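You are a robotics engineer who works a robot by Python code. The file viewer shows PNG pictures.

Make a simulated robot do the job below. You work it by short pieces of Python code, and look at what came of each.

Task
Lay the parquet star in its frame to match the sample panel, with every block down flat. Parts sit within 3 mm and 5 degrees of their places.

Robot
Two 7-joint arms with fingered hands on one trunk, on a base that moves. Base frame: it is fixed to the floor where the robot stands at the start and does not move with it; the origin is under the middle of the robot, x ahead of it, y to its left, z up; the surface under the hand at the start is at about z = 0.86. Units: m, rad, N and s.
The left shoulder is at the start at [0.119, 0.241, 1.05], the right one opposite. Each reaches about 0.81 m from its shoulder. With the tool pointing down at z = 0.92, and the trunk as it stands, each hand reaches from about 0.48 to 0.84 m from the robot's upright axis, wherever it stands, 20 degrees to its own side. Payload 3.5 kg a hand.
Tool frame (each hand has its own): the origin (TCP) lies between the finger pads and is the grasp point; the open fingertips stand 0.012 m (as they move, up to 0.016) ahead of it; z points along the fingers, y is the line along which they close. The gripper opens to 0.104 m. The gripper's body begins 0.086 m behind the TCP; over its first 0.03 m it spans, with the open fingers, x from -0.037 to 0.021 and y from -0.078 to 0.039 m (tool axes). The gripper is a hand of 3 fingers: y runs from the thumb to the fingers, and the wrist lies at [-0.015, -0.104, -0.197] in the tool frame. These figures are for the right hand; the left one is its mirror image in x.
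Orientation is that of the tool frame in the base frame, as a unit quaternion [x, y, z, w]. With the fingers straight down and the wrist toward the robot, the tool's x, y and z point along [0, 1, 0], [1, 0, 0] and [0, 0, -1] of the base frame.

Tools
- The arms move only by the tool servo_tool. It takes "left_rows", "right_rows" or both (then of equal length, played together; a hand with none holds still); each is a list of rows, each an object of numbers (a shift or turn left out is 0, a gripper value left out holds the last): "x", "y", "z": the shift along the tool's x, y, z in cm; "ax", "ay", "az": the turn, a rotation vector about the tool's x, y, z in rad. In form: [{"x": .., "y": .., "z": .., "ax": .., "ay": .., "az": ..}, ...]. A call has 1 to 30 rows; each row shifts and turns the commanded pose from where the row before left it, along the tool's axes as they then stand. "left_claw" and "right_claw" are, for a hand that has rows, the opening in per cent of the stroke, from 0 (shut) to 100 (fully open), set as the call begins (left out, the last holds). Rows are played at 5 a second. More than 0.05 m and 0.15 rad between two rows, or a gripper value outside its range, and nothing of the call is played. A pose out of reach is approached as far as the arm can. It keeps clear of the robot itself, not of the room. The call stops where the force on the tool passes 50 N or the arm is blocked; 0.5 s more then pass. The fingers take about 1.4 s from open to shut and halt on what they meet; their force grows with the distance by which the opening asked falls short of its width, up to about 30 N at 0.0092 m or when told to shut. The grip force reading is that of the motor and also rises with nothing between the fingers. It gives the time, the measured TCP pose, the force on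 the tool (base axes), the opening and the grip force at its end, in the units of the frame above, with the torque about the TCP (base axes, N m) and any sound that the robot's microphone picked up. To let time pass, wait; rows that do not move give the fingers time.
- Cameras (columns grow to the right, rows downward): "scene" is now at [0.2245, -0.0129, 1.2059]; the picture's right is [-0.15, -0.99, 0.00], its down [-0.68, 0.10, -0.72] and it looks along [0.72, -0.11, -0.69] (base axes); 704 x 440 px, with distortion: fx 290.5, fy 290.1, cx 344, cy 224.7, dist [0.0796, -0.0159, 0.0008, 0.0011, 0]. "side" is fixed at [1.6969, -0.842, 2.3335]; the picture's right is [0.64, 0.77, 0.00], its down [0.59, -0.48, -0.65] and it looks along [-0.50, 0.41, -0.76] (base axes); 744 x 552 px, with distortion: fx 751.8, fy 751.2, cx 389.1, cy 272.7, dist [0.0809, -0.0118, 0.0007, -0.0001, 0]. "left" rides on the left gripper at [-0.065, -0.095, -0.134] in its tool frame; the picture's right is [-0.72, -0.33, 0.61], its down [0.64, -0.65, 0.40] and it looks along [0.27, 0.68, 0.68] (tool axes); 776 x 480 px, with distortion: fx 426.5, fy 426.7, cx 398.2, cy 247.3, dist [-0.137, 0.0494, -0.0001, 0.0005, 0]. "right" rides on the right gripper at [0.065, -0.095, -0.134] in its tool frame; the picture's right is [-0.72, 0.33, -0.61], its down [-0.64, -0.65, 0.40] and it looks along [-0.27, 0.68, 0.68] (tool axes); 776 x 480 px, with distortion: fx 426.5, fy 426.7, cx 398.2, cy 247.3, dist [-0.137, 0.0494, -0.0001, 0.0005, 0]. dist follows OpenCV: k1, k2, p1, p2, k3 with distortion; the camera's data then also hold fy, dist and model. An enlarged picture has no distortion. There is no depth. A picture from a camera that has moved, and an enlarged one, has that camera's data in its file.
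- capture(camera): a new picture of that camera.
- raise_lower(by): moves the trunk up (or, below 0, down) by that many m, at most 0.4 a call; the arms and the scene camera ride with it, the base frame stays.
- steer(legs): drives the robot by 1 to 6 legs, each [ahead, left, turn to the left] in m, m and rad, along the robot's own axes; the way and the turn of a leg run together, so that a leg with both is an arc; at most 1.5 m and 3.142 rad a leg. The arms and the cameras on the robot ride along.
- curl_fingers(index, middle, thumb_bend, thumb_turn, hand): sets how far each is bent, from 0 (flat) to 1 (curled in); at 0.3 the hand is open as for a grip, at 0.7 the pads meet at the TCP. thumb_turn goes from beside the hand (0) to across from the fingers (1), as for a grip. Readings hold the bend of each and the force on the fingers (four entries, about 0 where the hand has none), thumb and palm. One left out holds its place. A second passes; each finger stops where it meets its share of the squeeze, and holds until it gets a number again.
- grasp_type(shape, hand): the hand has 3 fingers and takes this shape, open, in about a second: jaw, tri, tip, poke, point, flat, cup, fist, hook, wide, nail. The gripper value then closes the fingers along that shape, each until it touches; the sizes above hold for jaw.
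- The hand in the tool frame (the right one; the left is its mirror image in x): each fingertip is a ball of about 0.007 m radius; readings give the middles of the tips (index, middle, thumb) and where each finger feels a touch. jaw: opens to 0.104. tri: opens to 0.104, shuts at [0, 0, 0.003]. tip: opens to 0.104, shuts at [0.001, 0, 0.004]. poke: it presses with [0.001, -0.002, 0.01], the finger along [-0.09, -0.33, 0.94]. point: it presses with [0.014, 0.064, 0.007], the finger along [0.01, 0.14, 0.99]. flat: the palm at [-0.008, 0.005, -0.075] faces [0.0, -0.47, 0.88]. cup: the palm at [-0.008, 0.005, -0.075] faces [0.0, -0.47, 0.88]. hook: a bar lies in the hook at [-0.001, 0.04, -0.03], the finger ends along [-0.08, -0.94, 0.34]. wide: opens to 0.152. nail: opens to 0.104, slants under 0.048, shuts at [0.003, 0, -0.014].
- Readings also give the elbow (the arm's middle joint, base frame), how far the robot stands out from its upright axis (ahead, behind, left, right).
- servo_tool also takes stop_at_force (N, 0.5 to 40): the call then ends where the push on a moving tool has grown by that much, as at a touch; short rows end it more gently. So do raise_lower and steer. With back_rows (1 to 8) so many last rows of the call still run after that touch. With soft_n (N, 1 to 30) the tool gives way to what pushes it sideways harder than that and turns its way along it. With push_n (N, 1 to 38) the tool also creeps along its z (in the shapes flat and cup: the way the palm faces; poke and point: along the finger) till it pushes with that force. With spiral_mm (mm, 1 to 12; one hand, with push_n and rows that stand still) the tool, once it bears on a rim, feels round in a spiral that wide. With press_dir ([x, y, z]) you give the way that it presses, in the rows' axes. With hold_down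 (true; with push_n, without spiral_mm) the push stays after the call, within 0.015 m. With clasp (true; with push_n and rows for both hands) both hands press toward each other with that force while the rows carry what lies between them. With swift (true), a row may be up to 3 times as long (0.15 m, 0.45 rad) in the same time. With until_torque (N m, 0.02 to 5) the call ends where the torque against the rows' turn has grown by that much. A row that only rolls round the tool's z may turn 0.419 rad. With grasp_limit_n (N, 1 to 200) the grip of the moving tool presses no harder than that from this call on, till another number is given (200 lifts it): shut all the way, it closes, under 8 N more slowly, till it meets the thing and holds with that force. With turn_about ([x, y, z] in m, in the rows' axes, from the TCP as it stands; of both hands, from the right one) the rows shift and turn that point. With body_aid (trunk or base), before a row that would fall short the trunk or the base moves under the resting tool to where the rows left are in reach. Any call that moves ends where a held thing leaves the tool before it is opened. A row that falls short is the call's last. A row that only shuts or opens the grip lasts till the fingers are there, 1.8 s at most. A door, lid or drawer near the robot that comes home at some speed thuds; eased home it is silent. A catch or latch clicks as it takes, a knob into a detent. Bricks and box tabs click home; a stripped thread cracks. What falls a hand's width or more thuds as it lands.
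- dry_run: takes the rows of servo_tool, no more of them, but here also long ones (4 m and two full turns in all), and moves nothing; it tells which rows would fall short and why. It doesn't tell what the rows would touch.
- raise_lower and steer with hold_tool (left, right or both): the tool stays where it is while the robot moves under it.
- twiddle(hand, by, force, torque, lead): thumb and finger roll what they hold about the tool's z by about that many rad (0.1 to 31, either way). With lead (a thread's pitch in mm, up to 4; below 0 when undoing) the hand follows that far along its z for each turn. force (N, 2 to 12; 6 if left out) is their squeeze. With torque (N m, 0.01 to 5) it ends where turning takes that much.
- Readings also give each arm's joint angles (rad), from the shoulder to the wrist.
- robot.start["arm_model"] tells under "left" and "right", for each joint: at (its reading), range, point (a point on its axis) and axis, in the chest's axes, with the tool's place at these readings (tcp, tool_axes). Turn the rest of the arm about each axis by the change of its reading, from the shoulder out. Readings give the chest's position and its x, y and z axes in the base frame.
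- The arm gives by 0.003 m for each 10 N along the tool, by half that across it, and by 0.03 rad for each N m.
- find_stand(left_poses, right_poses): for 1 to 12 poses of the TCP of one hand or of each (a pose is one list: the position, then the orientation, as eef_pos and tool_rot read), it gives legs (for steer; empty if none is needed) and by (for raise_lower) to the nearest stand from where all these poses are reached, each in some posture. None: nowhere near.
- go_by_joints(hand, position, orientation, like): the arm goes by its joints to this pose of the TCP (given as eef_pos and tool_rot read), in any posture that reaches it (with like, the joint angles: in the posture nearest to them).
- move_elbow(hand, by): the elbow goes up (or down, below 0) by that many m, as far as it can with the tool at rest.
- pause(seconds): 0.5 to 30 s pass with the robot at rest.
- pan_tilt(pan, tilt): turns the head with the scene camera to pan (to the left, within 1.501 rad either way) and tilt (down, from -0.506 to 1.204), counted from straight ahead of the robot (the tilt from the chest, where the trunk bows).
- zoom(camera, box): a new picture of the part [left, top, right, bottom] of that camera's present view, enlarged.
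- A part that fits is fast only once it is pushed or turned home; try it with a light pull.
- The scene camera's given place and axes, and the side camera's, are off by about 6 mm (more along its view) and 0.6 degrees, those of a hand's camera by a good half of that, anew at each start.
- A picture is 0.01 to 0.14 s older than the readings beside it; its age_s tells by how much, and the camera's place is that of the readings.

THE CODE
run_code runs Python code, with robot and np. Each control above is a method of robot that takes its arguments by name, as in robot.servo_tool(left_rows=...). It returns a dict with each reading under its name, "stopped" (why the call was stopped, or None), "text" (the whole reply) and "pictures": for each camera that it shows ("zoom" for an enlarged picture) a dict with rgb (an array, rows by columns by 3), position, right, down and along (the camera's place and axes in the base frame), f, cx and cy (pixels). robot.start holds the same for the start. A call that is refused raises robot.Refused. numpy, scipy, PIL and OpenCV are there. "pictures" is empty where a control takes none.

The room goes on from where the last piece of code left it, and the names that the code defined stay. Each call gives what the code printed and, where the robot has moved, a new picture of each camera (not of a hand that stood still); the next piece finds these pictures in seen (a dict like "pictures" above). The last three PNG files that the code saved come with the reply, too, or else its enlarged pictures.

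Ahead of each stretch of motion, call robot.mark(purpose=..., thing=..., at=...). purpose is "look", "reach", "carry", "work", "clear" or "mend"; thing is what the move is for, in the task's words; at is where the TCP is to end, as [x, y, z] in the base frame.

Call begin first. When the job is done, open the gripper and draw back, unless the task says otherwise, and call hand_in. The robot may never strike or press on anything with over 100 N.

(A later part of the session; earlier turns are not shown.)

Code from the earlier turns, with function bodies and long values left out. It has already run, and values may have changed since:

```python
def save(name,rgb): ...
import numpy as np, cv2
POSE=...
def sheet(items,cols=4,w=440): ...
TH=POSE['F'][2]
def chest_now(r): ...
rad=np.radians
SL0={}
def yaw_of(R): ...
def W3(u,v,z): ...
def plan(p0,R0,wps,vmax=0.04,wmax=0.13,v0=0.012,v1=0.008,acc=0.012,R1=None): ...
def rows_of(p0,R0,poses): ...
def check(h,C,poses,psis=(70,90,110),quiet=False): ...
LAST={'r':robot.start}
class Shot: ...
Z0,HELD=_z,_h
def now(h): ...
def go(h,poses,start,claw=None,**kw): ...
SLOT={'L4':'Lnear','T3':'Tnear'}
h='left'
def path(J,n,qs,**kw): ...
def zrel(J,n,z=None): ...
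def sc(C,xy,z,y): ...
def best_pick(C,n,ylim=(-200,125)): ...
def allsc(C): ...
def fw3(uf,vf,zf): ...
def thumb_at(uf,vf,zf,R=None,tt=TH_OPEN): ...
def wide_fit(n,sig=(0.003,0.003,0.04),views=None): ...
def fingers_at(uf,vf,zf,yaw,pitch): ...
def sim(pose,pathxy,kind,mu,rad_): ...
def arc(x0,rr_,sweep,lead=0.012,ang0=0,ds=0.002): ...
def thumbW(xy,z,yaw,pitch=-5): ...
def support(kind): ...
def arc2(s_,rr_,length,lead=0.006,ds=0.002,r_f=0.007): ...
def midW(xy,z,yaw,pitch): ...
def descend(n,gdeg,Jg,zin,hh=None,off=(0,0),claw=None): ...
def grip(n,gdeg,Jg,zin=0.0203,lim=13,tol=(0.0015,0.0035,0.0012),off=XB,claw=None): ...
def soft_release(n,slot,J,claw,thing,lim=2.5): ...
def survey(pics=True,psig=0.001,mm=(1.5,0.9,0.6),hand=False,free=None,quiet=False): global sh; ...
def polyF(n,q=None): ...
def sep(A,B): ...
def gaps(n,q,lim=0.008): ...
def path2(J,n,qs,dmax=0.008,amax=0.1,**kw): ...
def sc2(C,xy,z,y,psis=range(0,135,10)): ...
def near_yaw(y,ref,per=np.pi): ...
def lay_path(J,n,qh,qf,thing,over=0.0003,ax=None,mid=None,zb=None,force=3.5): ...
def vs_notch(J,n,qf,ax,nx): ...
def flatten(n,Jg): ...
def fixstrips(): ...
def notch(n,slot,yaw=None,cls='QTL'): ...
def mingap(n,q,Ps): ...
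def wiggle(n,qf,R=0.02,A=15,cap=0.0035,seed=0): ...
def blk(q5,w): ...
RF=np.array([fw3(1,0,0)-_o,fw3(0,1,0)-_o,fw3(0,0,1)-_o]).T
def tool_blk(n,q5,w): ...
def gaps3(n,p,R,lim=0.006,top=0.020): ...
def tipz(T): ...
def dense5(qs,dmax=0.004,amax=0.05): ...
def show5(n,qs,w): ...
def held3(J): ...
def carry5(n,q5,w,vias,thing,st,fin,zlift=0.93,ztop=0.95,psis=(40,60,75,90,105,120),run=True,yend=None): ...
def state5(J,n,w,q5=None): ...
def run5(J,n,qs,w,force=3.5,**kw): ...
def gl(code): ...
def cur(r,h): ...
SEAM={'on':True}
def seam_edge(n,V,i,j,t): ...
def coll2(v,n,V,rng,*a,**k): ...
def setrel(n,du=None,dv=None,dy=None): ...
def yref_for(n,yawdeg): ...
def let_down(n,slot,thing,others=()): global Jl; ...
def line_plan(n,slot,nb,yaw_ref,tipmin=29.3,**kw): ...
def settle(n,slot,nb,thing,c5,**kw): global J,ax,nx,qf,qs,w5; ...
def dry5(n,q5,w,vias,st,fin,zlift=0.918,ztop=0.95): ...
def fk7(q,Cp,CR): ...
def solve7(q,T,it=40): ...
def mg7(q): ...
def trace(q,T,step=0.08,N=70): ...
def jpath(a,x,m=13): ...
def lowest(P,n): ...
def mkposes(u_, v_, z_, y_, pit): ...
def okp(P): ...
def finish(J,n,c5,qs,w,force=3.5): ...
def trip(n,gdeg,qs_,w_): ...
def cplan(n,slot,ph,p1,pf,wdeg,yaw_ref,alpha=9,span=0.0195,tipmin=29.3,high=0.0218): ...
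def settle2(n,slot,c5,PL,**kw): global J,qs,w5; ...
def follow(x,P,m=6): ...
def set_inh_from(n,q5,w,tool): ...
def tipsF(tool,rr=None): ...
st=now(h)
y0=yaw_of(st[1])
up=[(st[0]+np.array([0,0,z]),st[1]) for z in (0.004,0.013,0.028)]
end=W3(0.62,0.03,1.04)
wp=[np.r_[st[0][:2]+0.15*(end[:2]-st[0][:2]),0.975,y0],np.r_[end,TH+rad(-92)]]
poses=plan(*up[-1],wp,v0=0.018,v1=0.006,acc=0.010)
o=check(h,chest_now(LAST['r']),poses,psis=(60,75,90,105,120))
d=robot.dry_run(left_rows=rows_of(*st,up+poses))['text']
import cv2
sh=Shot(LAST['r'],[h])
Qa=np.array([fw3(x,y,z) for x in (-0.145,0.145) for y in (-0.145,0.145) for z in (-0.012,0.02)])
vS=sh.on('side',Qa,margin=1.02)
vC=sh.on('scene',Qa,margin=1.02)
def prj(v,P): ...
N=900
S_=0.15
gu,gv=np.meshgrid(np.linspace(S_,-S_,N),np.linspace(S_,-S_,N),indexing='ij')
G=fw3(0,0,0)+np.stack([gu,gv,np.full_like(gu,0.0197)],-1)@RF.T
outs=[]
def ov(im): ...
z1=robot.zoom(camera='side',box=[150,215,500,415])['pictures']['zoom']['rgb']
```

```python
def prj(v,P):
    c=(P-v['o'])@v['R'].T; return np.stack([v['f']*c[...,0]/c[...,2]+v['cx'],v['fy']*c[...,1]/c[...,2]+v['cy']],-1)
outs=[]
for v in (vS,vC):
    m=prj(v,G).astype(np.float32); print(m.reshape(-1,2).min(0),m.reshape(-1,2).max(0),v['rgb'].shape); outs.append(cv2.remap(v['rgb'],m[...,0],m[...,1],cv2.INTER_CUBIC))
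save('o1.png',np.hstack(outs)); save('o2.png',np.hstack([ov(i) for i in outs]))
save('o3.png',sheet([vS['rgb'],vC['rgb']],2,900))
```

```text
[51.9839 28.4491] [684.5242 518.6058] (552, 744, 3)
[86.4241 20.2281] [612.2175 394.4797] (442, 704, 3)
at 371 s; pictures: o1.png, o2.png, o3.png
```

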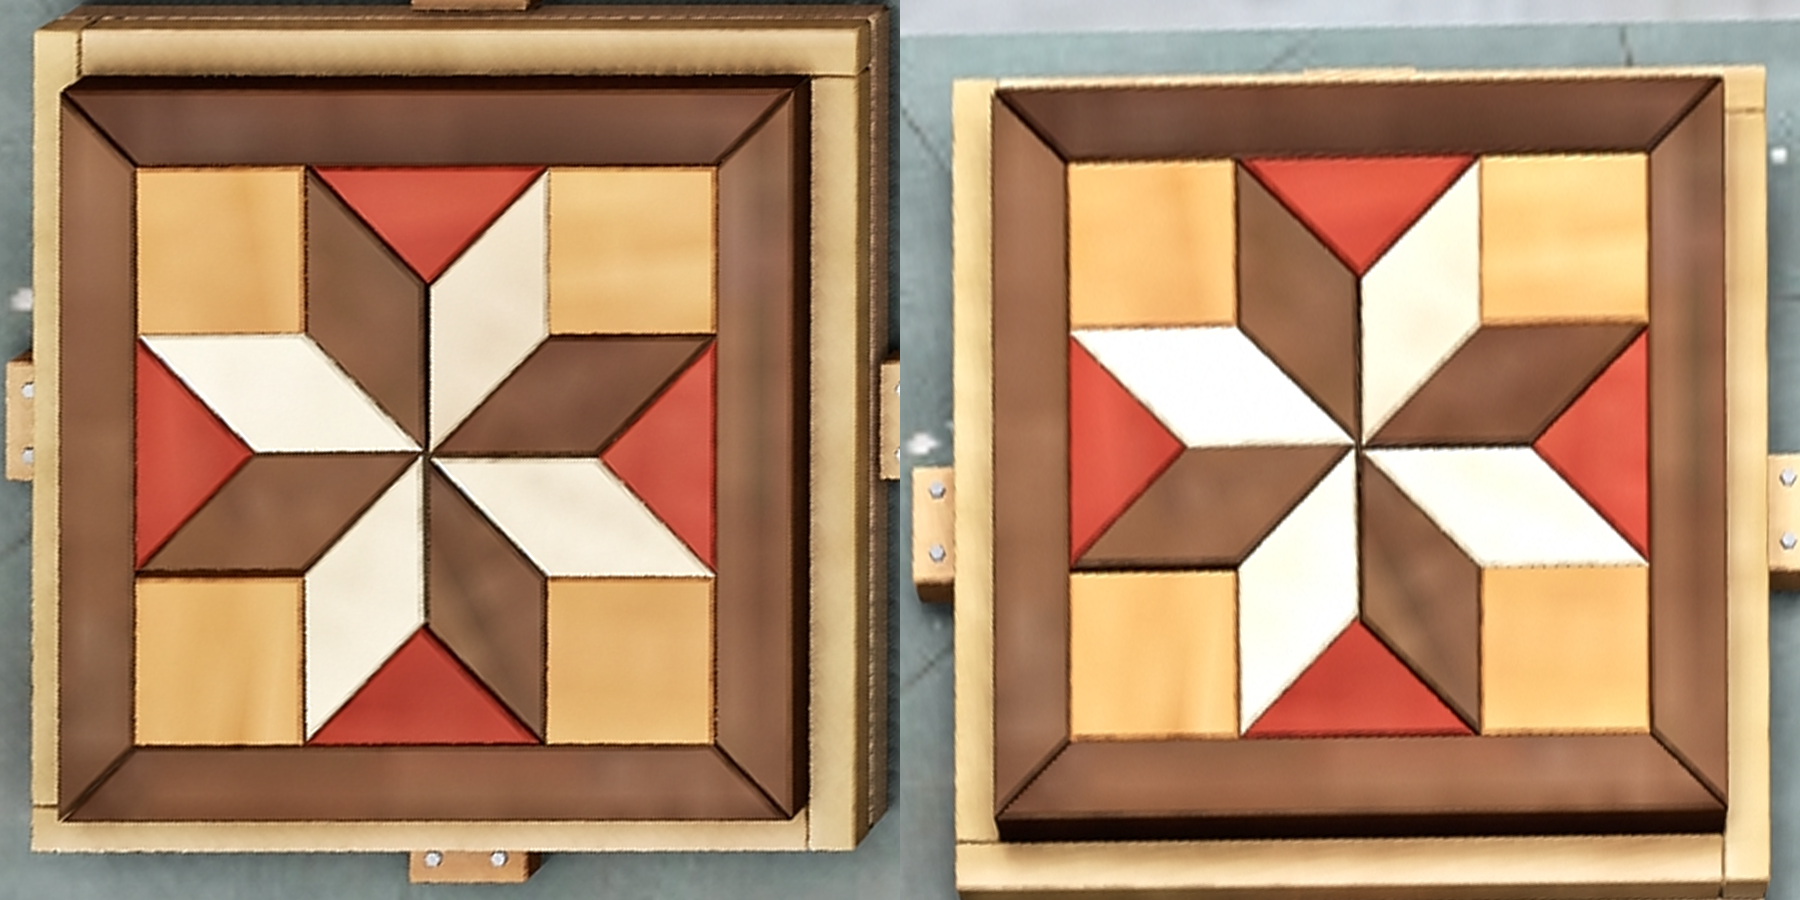

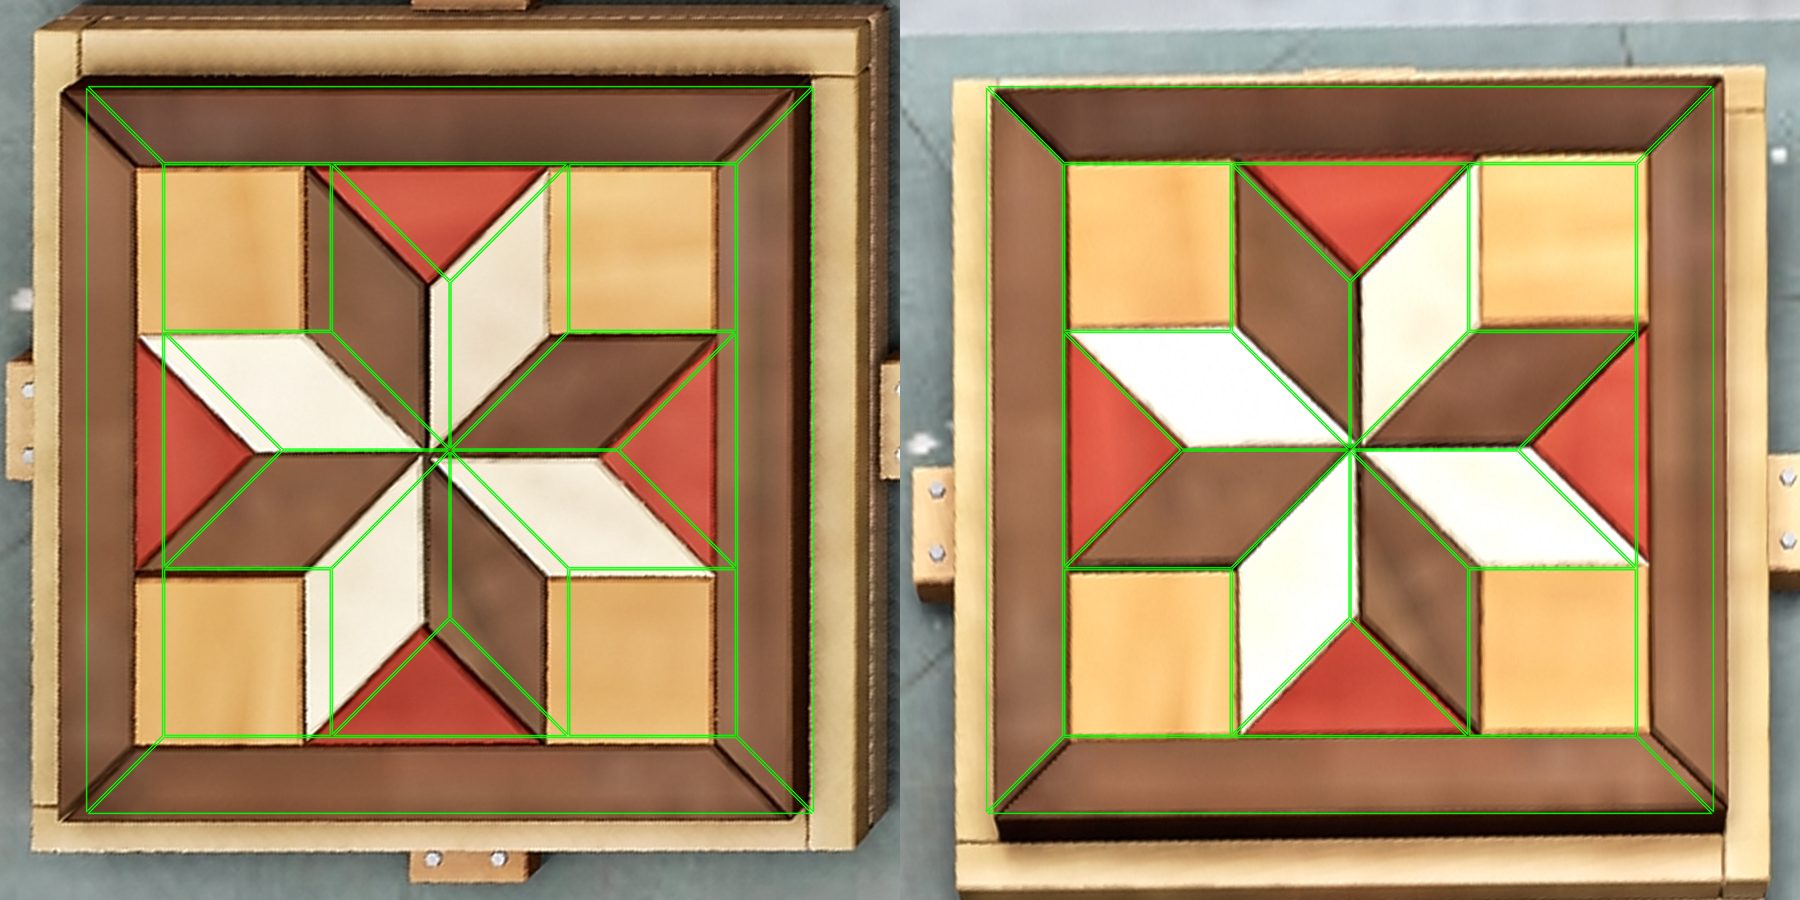

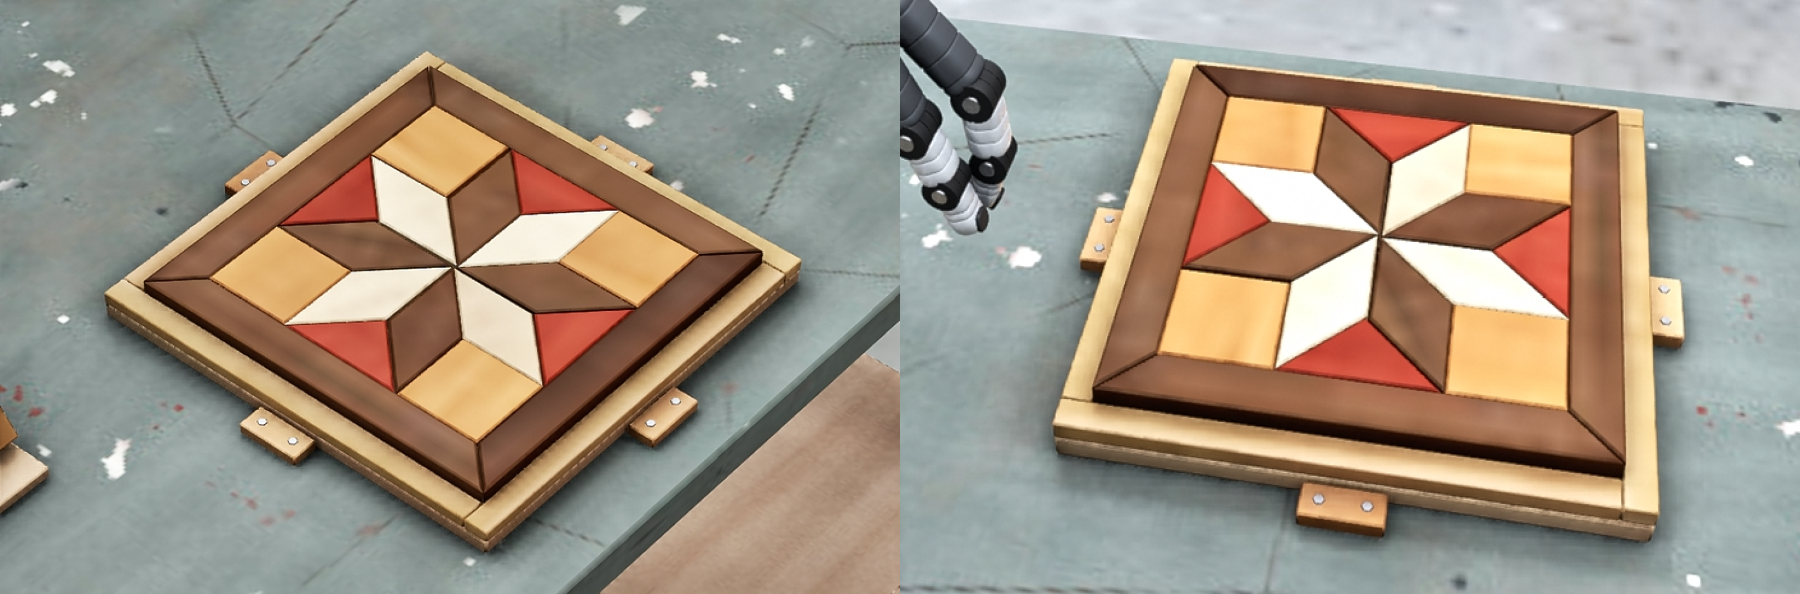

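```python
def feat(im):
    l=cv2.cvtColor(im,cv2.COLOR_RGB2LAB).astype(np.float32); g=l[...,0]; g=(g-g[200:700,200:700].mean())/g[200:700,200:700].std()
    return cv2.GaussianBlur(g,(0,0),2.0)
A_,B_=outs
pa=np.float32([[137,167],[718,167],[716,745],[135,745]]); pb=np.float32([[168,161],[748,154],[750,733],[170,740]]); pn=np.float32([[163,163],[736,163],[736,736],[163,736]])
An=cv2.warpPerspective(A_,cv2.getPerspectiveTransform(pa,pn),(N,N),flags=cv2.INTER_CUBIC)
Hb=cv2.getPerspectiveTransform(pn,pb).astype(np.float32)
mk=np.zeros((N,N),np.uint8); mk[130:770,130:780]=1
cc_,Hb=cv2.findTransformECC(feat(An),feat(B_),Hb,cv2.MOTION_HOMOGRAPHY,(3,200,1e-6),mk,1); print('ecc',cc_)
Bn=cv2.warpPerspective(B_,Hb,(N,N),flags=cv2.INTER_CUBIC|cv2.WARP_INVERSE_MAP)
fa,fb=[cv2.magnitude(cv2.Sobel(feat(x),cv2.CV_32F,1,0),cv2.Sobel(feat(x),cv2.CV_32F,0,1)) for x in (An,Bn)]
for n,s in SLOT.items():
    P=polyF(n,SL0[s]); px=np.c_[(S_-P[:,1]),(S_-P[:,0])]/(2*S_)*(N-1)
    m=np.zeros((N,N),np.uint8); cv2.fillPoly(m,[px.round().astype(np.int32)],1); m=cv2.dilate(m,np.ones((17,17),np.uint8))
    if n[0]=='L': m[:100]=0; m[800:]=0; m[:,:100]=0; m[:,800:]=0
    m=m>0; best=[]
    for dx in range(-8,9):
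        for dy in range(-8,9):
            b=np.roll(fb,(dy,dx),(0,1))[m]; a=fa[m]; best.append((np.corrcoef(a,b)[0,1],dx,dy))
    c_,dx,dy=max(best); print(n,'disparity mm',round(dx/3,2),round(dy/3,2),'corr %.2f'%c_)
save('o1.png',np.hstack([ov(An),ov(Bn)])); save('o2.png',((An.astype(float)+Bn)/2).astype(np.uint8))
save('o3.png',robot.capture(camera='side')['pictures']['side']['rgb'])
```

```text
ecc 0.9841973284710048
L4 disparity mm -0.33 0.33 corr 0.80
T3 disparity mm -0.33 0.0 corr 0.87
L2 disparity mm -0.33 0.0 corr 0.90
L3 disparity mm 0.0 0.67 corr 0.91
T4 disparity mm 0.0 0.0 corr 0.93
Q4 disparity mm -0.33 0.33 corr 0.81
Q3 disparity mm 0.0 0.0 corr 0.88
L1 disparity mm 0.33 0.0 corr 0.92
T2 disparity mm 0.33 0.0 corr 0.88
T1 disparity mm 0.0 0.0 corr 0.90
Q2 disparity mm 0.0 0.0 corr 0.83
Q1 disparity mm -0.33 0.33 corr 0.93
B1 disparity mm 0.0 0.0 corr 0.86
W1 disparity mm 0.0 0.0 corr 0.95
B4 disparity mm 0.0 0.0 corr 0.91
W3 disparity mm 0.0 -0.33 corr 0.86
B2 disparity mm 0.33 0.0 corr 0.89
W2 disparity mm 0.0 0.0 corr 0.94
W4 disparity mm 0.33 0.0 corr 0.87
B3 disparity mm 0.0 -0.33 corr 0.90
at 373 s; pictures: o1.png, o2.png, o3.png
```

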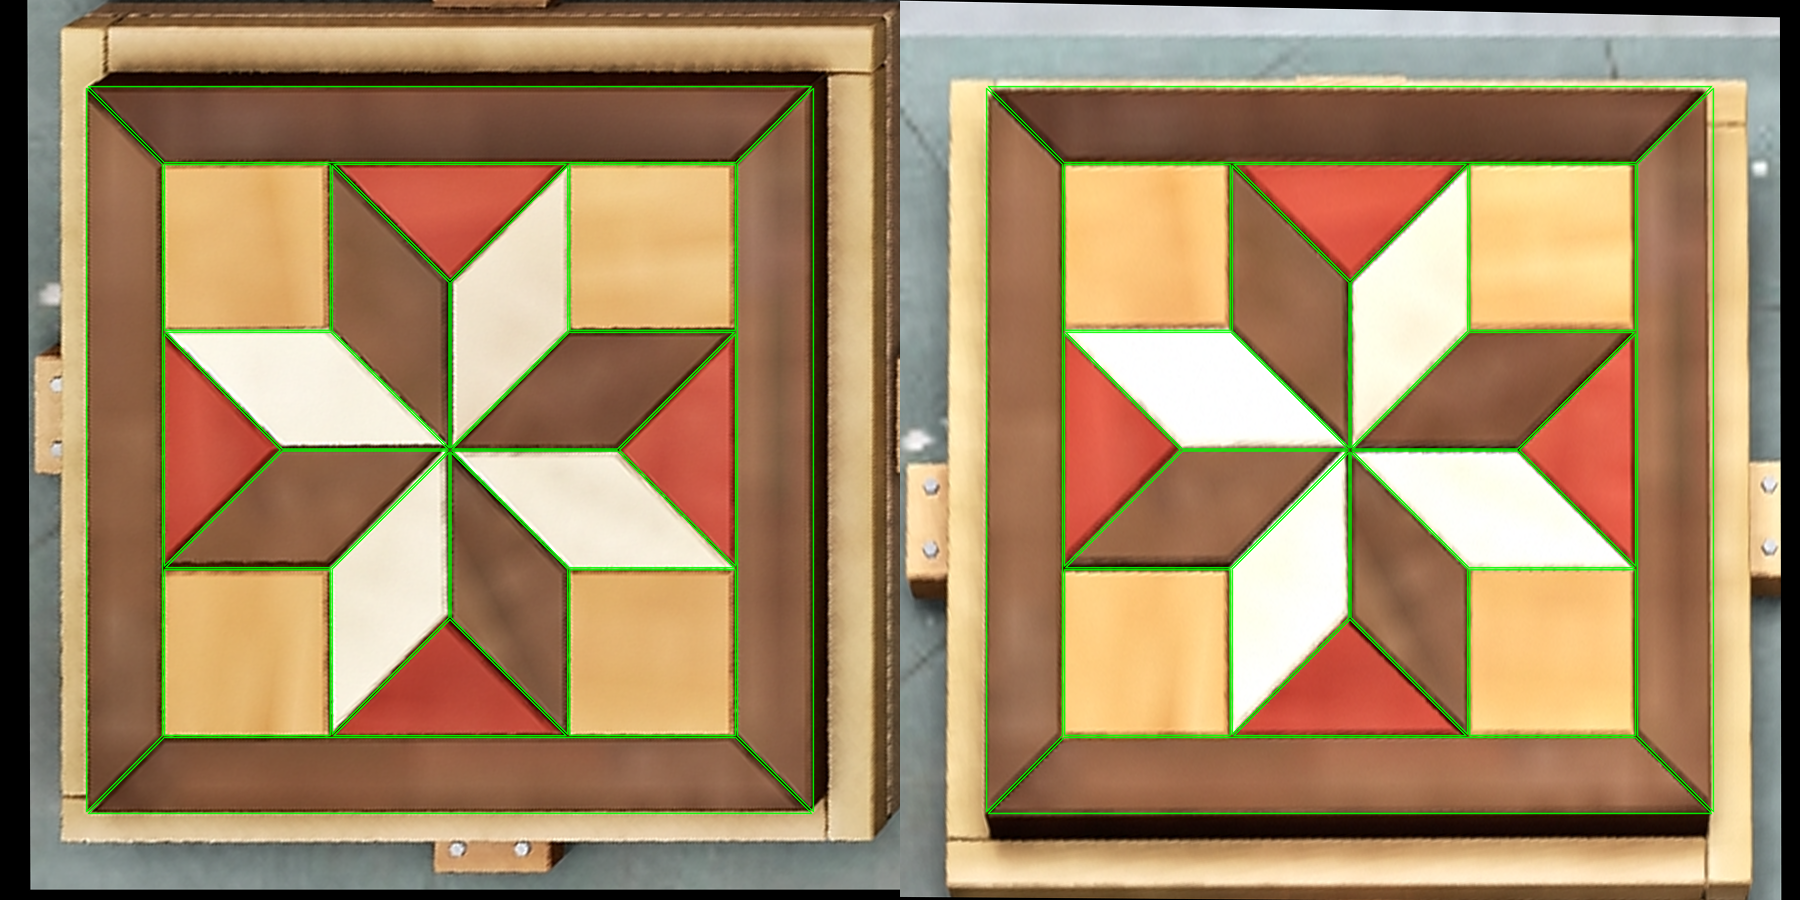

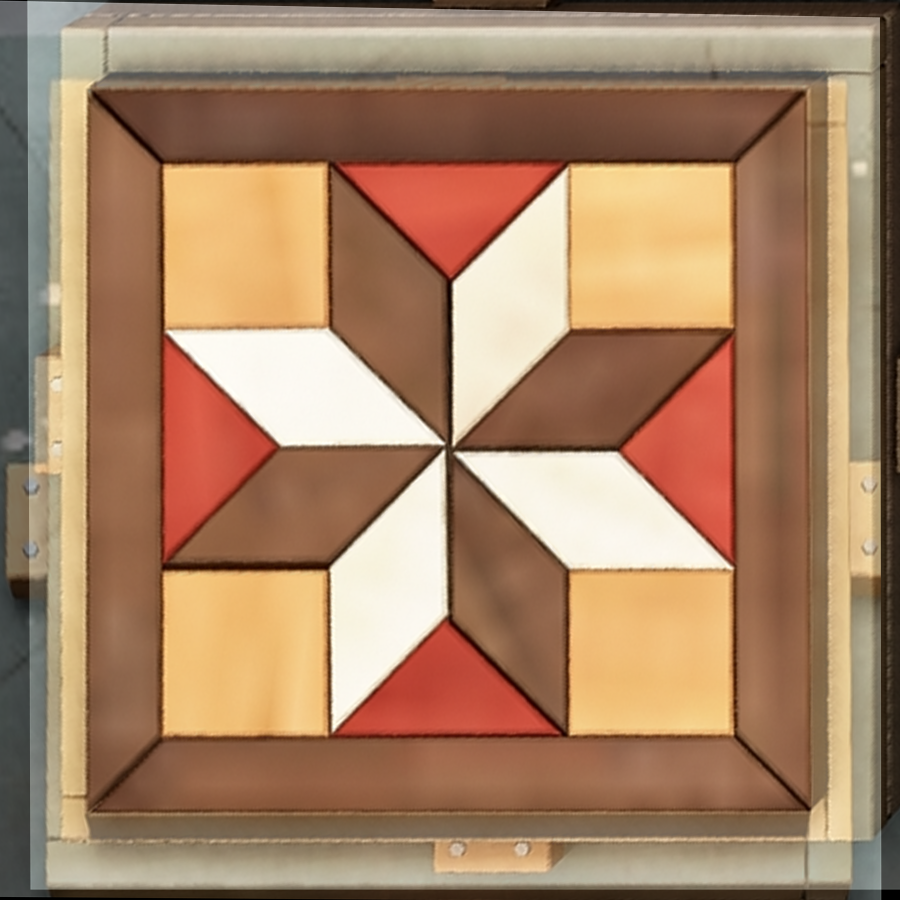

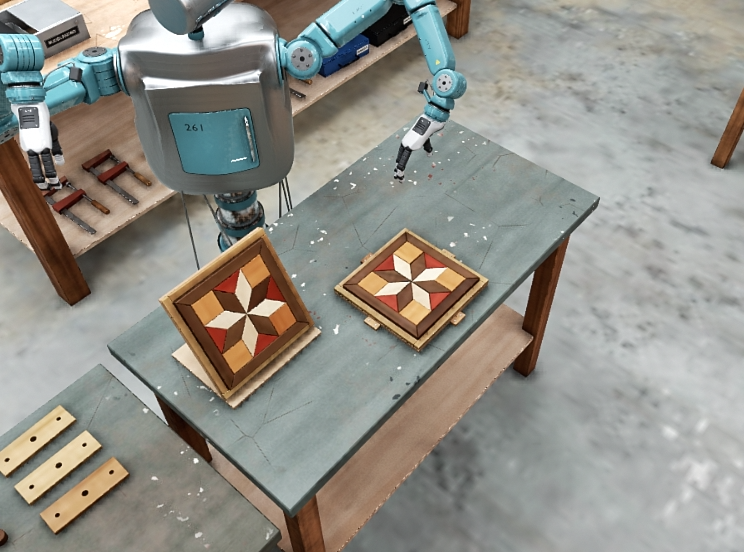

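Request:
hand_in()

```text
Handed in.
```

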